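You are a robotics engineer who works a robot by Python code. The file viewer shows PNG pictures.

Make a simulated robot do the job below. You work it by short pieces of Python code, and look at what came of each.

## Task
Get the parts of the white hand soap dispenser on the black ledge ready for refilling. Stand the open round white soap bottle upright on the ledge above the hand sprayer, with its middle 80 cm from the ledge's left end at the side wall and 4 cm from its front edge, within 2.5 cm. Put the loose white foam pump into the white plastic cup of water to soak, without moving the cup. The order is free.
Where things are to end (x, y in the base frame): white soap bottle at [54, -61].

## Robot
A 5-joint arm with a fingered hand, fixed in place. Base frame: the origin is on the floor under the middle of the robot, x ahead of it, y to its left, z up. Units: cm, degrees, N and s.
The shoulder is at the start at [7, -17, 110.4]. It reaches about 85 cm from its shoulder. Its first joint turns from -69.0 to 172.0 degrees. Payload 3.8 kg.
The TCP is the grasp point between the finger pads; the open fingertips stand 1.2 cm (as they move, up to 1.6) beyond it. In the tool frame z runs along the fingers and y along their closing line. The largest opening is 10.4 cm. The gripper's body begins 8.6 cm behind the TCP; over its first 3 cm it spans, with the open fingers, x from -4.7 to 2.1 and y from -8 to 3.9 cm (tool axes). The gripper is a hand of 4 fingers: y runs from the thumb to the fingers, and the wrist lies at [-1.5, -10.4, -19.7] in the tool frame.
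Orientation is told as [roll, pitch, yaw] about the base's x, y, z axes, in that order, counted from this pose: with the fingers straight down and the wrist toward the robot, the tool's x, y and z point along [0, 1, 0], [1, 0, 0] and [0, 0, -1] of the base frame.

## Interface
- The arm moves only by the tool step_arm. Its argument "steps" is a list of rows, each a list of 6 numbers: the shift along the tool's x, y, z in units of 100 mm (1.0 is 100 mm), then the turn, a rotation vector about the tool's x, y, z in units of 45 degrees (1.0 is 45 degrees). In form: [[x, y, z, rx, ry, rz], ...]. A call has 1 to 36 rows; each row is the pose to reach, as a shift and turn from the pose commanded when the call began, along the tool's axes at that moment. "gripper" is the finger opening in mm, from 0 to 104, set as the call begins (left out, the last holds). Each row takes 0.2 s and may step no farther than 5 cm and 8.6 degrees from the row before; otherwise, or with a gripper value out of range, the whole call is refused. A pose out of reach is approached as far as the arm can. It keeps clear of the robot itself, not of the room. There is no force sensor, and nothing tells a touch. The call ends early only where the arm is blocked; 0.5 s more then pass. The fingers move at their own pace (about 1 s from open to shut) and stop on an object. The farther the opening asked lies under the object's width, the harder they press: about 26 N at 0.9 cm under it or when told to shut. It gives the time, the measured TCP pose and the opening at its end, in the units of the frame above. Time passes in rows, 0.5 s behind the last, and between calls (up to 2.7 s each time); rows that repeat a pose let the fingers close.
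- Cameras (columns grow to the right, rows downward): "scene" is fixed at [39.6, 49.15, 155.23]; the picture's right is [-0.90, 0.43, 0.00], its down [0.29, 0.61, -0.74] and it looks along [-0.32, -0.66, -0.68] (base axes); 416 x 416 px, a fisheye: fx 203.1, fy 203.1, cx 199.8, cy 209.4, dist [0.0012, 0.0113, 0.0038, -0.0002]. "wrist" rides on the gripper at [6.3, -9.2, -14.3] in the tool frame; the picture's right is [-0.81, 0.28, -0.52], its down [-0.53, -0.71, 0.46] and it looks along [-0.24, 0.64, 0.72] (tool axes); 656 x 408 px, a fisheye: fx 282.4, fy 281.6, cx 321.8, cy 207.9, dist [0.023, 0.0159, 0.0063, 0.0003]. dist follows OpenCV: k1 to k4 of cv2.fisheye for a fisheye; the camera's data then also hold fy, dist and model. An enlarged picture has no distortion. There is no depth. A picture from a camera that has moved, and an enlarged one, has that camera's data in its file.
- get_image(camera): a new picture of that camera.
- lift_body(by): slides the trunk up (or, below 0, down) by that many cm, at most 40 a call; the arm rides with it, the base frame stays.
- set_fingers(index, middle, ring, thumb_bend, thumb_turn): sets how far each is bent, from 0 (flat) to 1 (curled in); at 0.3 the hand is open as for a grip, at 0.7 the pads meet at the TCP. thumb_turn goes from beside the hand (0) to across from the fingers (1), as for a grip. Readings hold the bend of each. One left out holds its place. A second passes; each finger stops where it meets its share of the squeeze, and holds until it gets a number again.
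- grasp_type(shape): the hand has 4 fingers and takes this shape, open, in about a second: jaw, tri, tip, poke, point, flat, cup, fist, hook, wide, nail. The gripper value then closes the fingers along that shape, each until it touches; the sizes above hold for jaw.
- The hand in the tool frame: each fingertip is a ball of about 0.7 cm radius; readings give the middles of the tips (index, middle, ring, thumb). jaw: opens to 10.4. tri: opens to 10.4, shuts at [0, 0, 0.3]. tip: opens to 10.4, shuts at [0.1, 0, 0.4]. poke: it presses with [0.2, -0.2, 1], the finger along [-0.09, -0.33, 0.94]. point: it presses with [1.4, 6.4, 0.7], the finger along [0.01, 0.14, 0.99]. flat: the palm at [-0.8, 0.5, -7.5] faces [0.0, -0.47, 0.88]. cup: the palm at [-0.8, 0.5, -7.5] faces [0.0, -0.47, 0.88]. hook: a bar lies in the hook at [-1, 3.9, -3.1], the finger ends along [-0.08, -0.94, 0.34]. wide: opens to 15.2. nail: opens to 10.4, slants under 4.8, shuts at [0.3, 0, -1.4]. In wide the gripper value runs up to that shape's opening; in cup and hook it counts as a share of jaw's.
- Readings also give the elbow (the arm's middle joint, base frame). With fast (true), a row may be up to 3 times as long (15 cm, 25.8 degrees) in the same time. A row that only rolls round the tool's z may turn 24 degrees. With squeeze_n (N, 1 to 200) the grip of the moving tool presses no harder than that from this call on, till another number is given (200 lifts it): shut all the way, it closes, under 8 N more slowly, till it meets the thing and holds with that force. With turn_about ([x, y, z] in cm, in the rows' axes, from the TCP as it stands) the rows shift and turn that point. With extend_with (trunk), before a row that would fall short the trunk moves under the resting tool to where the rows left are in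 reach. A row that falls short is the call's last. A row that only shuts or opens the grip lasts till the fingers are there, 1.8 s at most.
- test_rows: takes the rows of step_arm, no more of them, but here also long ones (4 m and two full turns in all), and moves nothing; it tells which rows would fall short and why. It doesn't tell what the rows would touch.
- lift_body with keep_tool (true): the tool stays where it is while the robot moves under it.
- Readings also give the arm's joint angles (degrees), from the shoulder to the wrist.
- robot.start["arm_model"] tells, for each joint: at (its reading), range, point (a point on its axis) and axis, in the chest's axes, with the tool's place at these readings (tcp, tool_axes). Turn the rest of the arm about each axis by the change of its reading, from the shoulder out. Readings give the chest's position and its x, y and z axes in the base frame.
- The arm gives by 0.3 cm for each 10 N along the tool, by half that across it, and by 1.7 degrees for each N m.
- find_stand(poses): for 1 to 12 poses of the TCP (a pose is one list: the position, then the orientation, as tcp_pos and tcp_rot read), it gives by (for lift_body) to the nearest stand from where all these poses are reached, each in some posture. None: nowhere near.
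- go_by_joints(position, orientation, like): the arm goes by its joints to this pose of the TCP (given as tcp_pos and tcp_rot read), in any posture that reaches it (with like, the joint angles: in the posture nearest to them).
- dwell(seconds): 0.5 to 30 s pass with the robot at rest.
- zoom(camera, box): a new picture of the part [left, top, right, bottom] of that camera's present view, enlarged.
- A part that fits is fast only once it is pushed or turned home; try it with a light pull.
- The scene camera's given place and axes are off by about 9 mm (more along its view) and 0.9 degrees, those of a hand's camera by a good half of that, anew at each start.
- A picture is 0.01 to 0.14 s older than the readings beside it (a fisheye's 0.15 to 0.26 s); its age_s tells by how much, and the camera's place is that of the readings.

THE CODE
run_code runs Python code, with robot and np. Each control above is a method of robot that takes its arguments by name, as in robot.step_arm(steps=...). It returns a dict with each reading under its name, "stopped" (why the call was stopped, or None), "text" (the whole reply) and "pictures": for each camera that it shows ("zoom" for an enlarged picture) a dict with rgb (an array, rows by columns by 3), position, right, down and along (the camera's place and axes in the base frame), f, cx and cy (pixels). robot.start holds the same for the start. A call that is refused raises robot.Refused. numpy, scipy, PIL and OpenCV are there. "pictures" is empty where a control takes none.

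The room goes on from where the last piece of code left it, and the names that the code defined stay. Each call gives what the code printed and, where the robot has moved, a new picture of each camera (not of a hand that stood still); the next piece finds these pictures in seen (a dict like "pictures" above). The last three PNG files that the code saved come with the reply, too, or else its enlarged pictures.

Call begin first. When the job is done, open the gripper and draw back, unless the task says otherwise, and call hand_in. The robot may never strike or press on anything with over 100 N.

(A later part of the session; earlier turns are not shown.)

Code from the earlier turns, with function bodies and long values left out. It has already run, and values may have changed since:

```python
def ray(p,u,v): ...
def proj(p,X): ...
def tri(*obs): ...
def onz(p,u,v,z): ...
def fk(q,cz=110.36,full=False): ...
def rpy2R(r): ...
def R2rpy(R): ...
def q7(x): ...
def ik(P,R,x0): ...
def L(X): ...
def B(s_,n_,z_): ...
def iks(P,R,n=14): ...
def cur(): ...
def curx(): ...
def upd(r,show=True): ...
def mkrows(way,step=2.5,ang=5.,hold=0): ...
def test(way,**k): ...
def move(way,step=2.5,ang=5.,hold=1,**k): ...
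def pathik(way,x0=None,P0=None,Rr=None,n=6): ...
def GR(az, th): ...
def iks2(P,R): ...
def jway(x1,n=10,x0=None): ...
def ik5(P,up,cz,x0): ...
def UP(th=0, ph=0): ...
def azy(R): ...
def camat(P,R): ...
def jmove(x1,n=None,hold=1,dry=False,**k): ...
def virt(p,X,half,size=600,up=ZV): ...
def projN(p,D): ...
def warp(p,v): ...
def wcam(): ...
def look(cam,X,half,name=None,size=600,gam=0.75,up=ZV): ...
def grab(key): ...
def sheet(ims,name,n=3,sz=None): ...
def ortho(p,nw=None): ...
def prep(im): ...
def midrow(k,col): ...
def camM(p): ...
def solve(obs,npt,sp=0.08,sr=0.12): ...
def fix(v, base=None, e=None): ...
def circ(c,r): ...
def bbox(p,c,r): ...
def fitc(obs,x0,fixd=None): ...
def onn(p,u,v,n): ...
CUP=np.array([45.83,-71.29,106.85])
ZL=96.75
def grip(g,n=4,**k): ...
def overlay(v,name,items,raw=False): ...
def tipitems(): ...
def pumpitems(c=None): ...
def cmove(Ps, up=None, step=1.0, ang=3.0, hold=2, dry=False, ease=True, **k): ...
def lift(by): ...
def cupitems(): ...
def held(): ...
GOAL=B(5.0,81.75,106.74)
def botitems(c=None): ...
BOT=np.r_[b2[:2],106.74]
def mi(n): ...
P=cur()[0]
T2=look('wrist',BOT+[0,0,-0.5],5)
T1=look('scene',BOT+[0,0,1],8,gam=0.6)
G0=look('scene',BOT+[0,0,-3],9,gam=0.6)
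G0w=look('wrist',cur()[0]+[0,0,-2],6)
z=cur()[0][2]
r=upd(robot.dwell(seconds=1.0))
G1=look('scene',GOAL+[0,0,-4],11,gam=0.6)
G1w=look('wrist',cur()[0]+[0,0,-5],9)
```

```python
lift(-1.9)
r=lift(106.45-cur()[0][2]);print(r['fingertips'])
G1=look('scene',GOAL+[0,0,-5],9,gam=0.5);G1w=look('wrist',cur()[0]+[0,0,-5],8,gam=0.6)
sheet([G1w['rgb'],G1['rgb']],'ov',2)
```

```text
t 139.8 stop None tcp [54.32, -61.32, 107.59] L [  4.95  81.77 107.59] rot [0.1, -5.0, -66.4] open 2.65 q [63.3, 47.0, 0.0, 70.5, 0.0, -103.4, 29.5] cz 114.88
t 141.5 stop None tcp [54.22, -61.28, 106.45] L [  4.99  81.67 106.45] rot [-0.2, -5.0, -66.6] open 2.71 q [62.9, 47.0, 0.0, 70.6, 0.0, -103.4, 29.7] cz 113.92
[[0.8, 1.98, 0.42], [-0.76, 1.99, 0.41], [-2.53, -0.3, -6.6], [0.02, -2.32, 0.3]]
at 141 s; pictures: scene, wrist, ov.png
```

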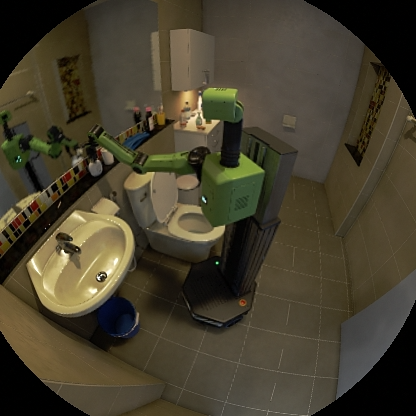

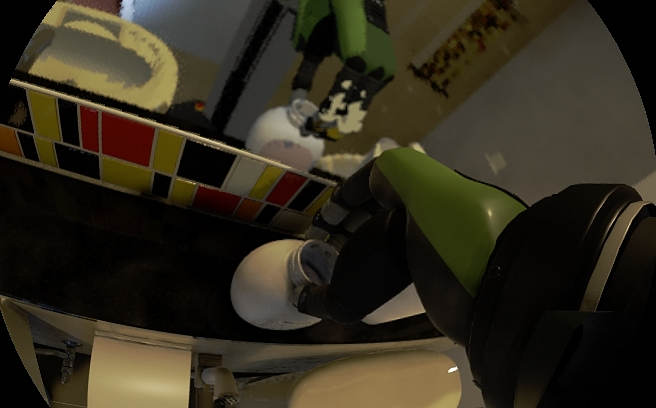

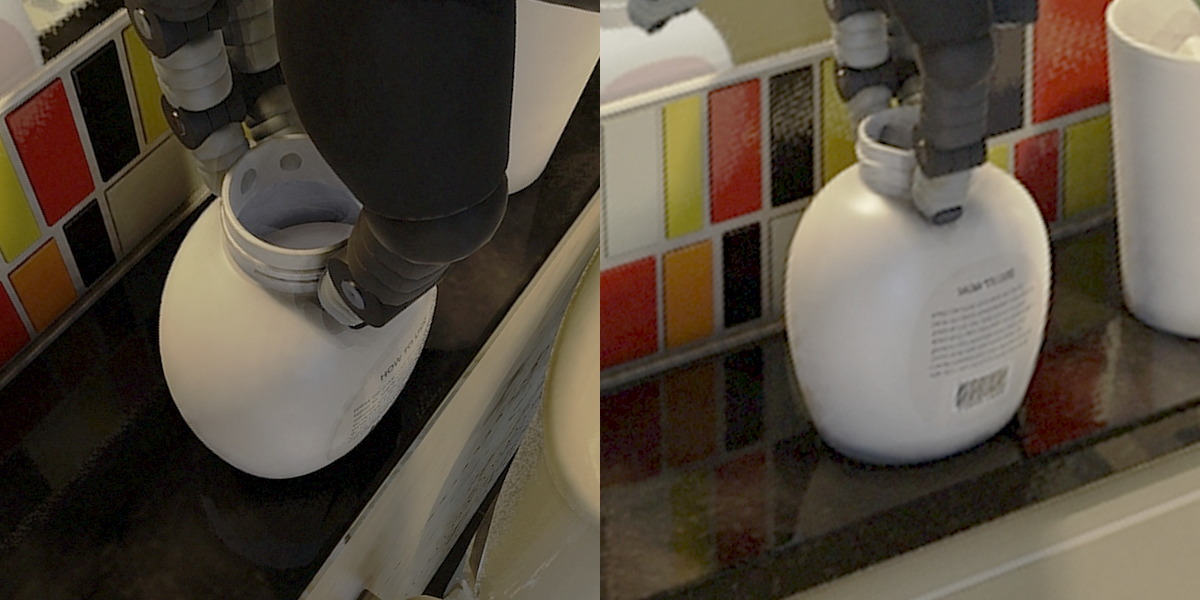

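```python
grip(0,n=3,squeeze_n=4);grip(42,n=4);grip(54,n=4)
lift(3);lift(7)
r=upd(robot.dwell(seconds=2))
G1=look('scene',B(11,82,102),14,gam=0.6);G1w=look('wrist',GOAL+[0,0,-4],8,gam=0.7)
sheet([overlay(G1w,None,botitems(GOAL)),G1['rgb']],'ov',2)
```

```text
t 142.5 stop None tcp [54.23, -61.28, 106.47] L [  4.99  81.68 106.47] rot [-0.2, -5.0, -66.6] open 2.71 q [62.9, 47.0, 0.0, 70.7, 0.0, -103.4, 29.7] cz 113.92
   [0.59, 0.59, 1.0, 0.58, 1.0] [[0.8, 1.98, 0.42], [-0.84, 2.09, 0.37], [-2.51, -0.43, -6.45], [-0.07, -2.4, 0.27]]
t 144.2 stop None tcp [54.41, -61.28, 106.57] L [  4.86  81.81 106.57] rot [-0.2, -5.0, -66.6] open 4.09 q [62.9, 47.0, 0.0, 70.7, 0.0, -103.4, 29.7] cz 113.92
   [0.53, 0.54, 0.95, 0.55, 1.0] [[0.92, 2.77, 0.4], [-0.75, 2.78, 0.37], [-2.57, -0.69, -5.63], [-0.05, -2.92, 0.31]]
t 145.4 stop None tcp [54.4, -61.28, 106.58] L [  4.86  81.8  106.58] rot [-0.2, -5.0, -66.6] open 5.24 q [62.9, 47.0, 0.0, 70.7, 0.0, -103.4, 29.7] cz 113.92
   [0.49, 0.49, 0.95, 0.5, 1.0] [[0.94, 3.4, 0.31], [-0.73, 3.38, 0.44], [-2.57, -0.69, -5.63], [0.02, -3.47, 0.39]]
t 147.3 stop None tcp [54.31, -61.11, 109.4] L [  4.81  81.61 109.4 ] rot [0.1, -5.0, -66.5] open 5.24 q [63.5, 47.0, 0.0, 70.6, 0.0, -103.6, 29.4] cz 116.5
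t 149.5 stop None tcp [54.18, -61.21, 116.44] L [  4.97  81.59 116.44] rot [0.1, -5.0, -66.5] open 5.24 q [63.5, 47.0, 0.0, 70.5, 0.0, -103.6, 29.4] cz 123.58
t 151.5 stop None tcp [54.18, -61.21, 116.44] L [  4.97  81.59 116.44] rot [0.1, -5.0, -66.5] open 5.24 q [63.5, 47.0, 0.0, 70.6, 0.0, -103.6, 29.4] cz 123.58
at 151 s; pictures: scene, wrist, ov.png
```

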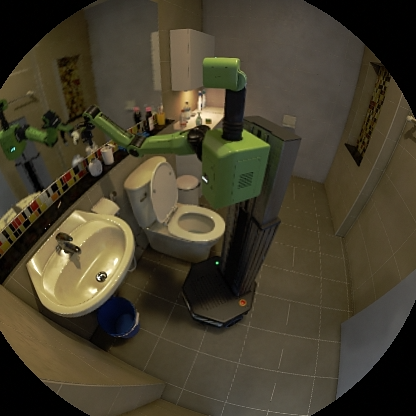

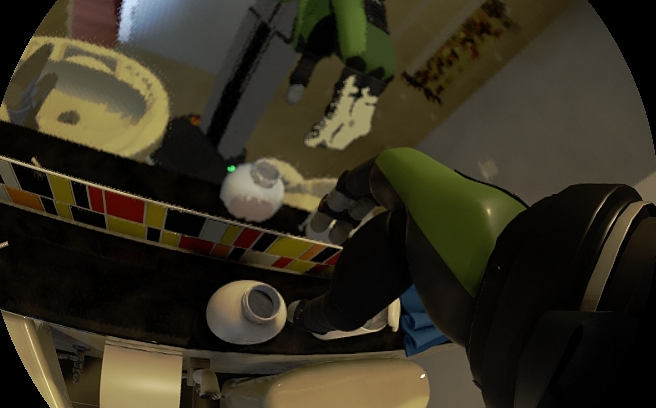

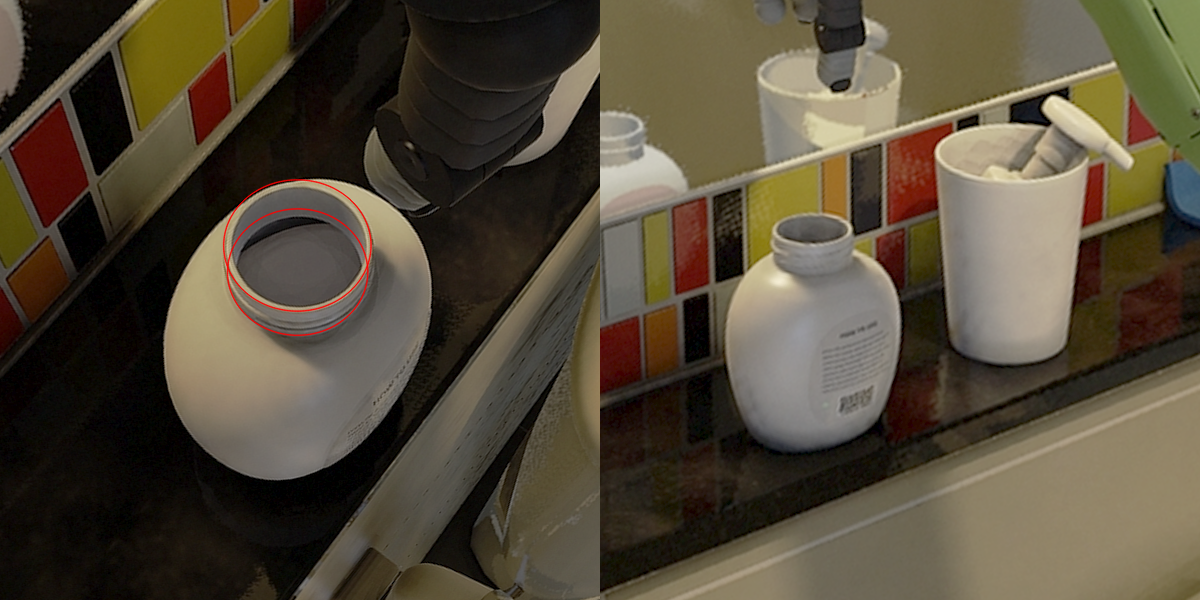

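```python
r=cmove([B(8,79,121),B(14,72,124)],UP(0,26),step=1.2)
upd(robot.grasp_type(shape='jaw'));grip(104);upd(robot.dwell(seconds=5))
F1=look('wrist',GOAL+[0,0,-4],9,gam=0.7);F2=look('wrist',CUP+[0,0,-3],8,gam=0.7)
F3=look('scene',B(0,82,101),34,gam=0.6);F4=look('scene',CUP+[0,0,-2],9,gam=0.6)
sheet([overlay(F1,None,botitems(GOAL)[:1]+[('line',[B(-10,78.0,ZL),B(20,78.0,ZL)],0,(0,255,0))]),overlay(F2,None,cupitems()),F3['rgb'],overlay(F4,None,cupitems())],'ov',2)
```

```text
plan n 19 ik err 2.15 end [  45.4   65.   103.7 -115.    44.4  123.6] az -79.5
NOT MOVED every row is in reach
fingertips at the last pose, as now bent (base frame): [[44.1, -65.0, 125.4], [42.4, -65.3, 125.3], [39.7, -59.3, 128.7], [42.1, -59.1, 122.2]]
t 152.4 stop None tcp [54.18, -61.22, 116.43] L [  4.98  81.6  116.43] rot [0.1, -5.0, -66.5] open 9.55 q [63.5, 47.0, 0.0, 70.5, 0.0, -103.6, 29.4] cz 123.58
t 153.4 stop None tcp [54.18, -61.22, 116.44] L [  4.98  81.6  116.44] rot [0.1, -5.0, -66.5] open 9.69 q [63.5, 47.0, 0.0, 70.6, 0.0, -103.6, 29.4] cz 123.58
   [0.32, 0.3, 0.3, 0.34, 0.97] [[0.62, 5.56, 0.38], [-1.07, 5.9, 0.38], [-2.75, 5.89, 0.04], [0.09, -5.97, 0.13]]
t 158.6 stop None tcp [54.18, -61.22, 116.44] L [  4.98  81.6  116.44] rot [0.1, -5.0, -66.5] open 9.69 q [63.5, 47.0, 0.0, 70.6, 0.0, -103.6, 29.4] cz 123.58
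at 160 s; pictures: scene, wrist, ov.png
```

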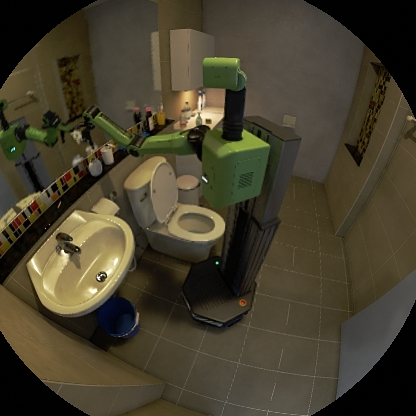

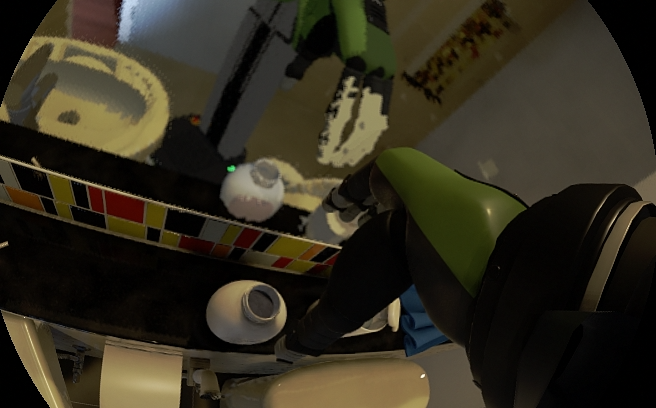

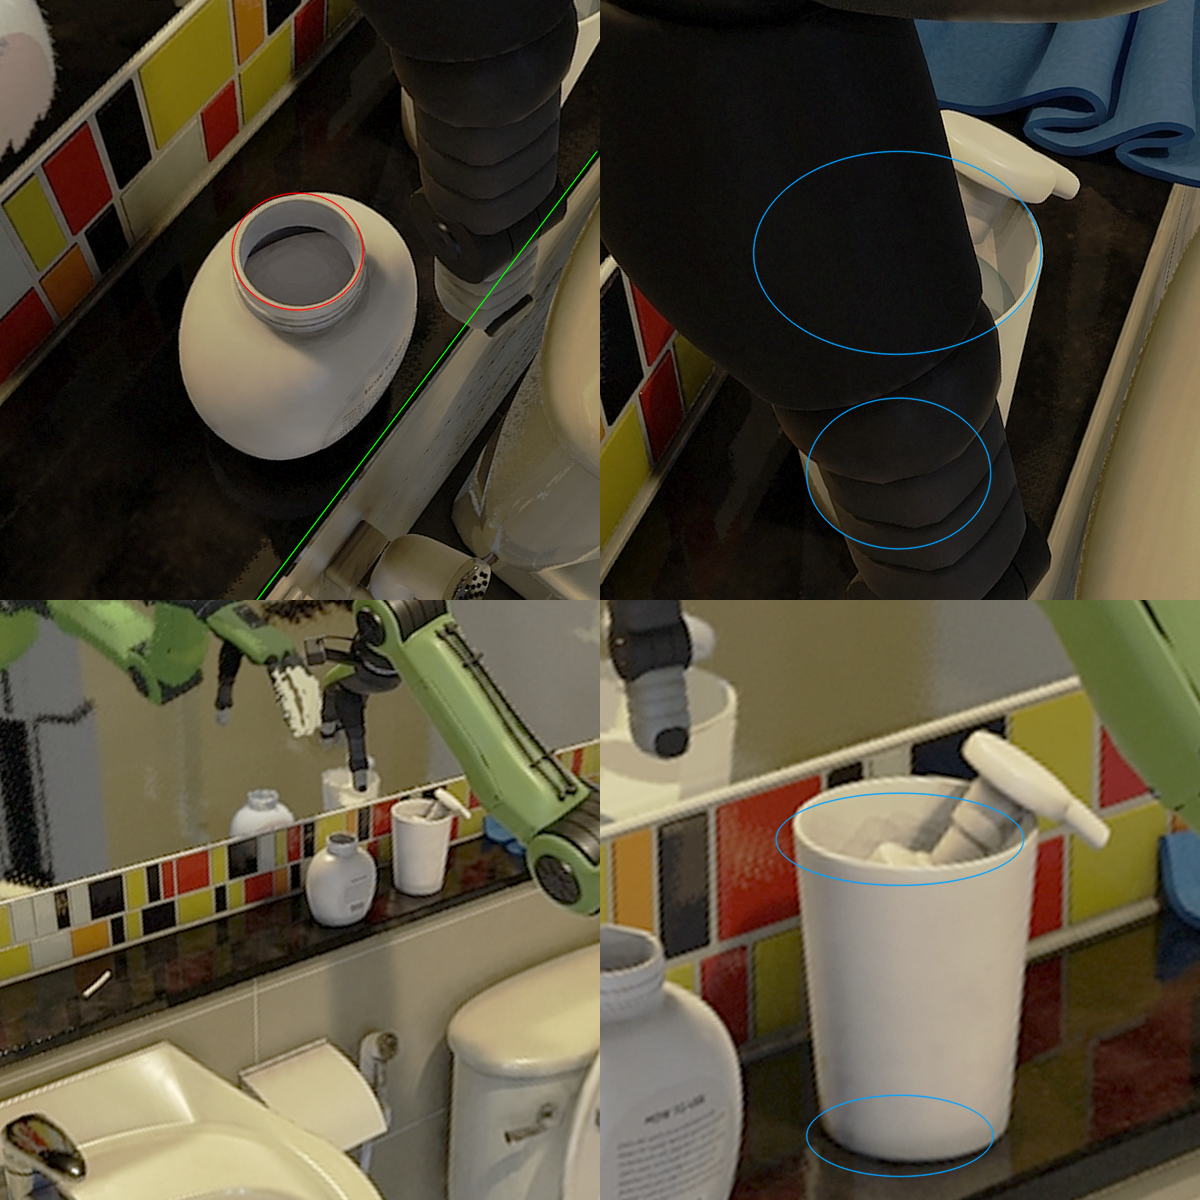

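```python
r=cmove([B(7,79.5,121),B(14,77,126)],UP(0,26),step=1.2)
if r is None: r=cmove([B(5,79,124)],UP(0,22),step=1.2)
r=upd(robot.dwell(seconds=3));print(r['bend'],r['fingertips'])
F1=look('wrist',GOAL+[0,0,-4],9,gam=0.7);F2=look('wrist',CUP+[0,0,-3],8,gam=0.7)
sheet([overlay(F1,None,botitems(GOAL)[:1]+[('line',[B(-10,78.0,ZL),B(20,78.0,ZL)],0,(0,255,0))]),overlay(F2,None,cupitems())],'ov',2)
```

```text
plan n 16 ik err 0.0 end [  53.2   62.3   95.3 -108.6   36.6  123.6] az -75.4
t 165.6 stop None tcp [44.59, -64.53, 126.09] L [ 14.1   77.16 126.09] rot [-0.2, -26.0, -75.6] open 9.69 q [52.2, 62.4, 0.0, 95.5, 0.0, -108.5, 37.4] cz 124.12
   err [ 0.04 -0.18  0.09]
t 168.7 stop None tcp [44.59, -64.52, 126.08] L [ 14.09  77.15 126.08] rot [-0.3, -25.8, -75.6] open 9.69 q [52.2, 62.4, 0.0, 95.5, 0.0, -108.5, 37.4] cz 124.12
[0.31, 0.3, 0.3, 0.34, 0.97] [[0.61, 5.65, 0.31], [-1.07, 5.9, 0.38], [-2.75, 5.89, 0.04], [0.09, -5.97, 0.13]]
at 170 s; pictures: scene, wrist, ov.png
```

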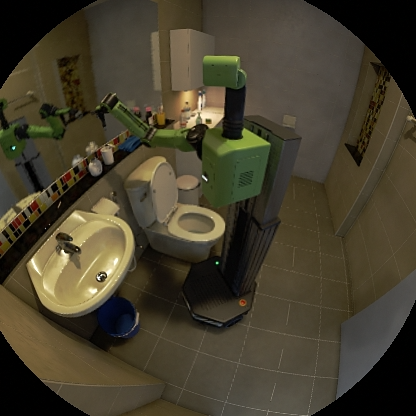

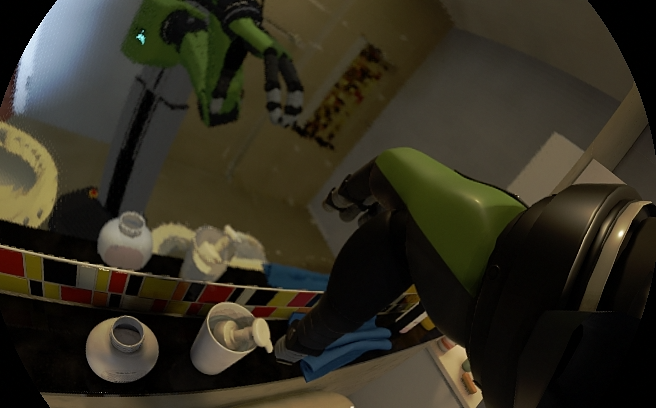

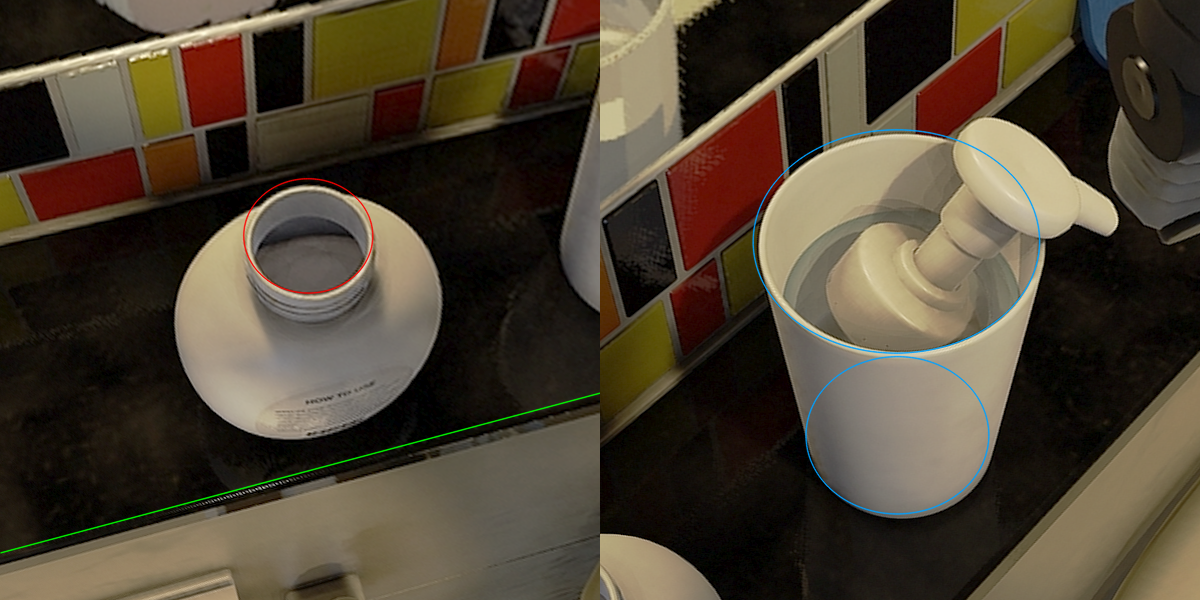

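```python
b=fitc([(fix(F1),[246,374,185,299])],[54,-61,106.74,1.8],{2:106.74})
c=fitc([(fix(F2),[159,445,135,360])],[46,-71,106.85,3.69],{2:106.85})
fe=L(onz(fix(F1),240,492,ZL))[1]
print('from side wall',L(b[:3])[0]+75,'from front edge',L(b[:3])[1]-fe,'off given xy',np.linalg.norm(b[:2]-[54,-61]),'cup shift',np.linalg.norm(c[:2]-CUP[:2]))
```

```text
c [ 54.12 -61.19 106.74] L [  5.    81.53 106.74] r 1.78 res [-0.  0.  0. -0.]
c [ 45.68 -71.07 106.85] L [ 17.95  82.56 106.85] r 3.68 res [-0.  0.  0. -0.]
from side wall 80.00349002088306 from front edge 3.652910066012396 off given xy 0.22360208461167752 cup shift 0.2657068913685627
at 170 s; pictures: none, as the robot has not moved
```

Request:
hand_in()

```text
Handed in.
```

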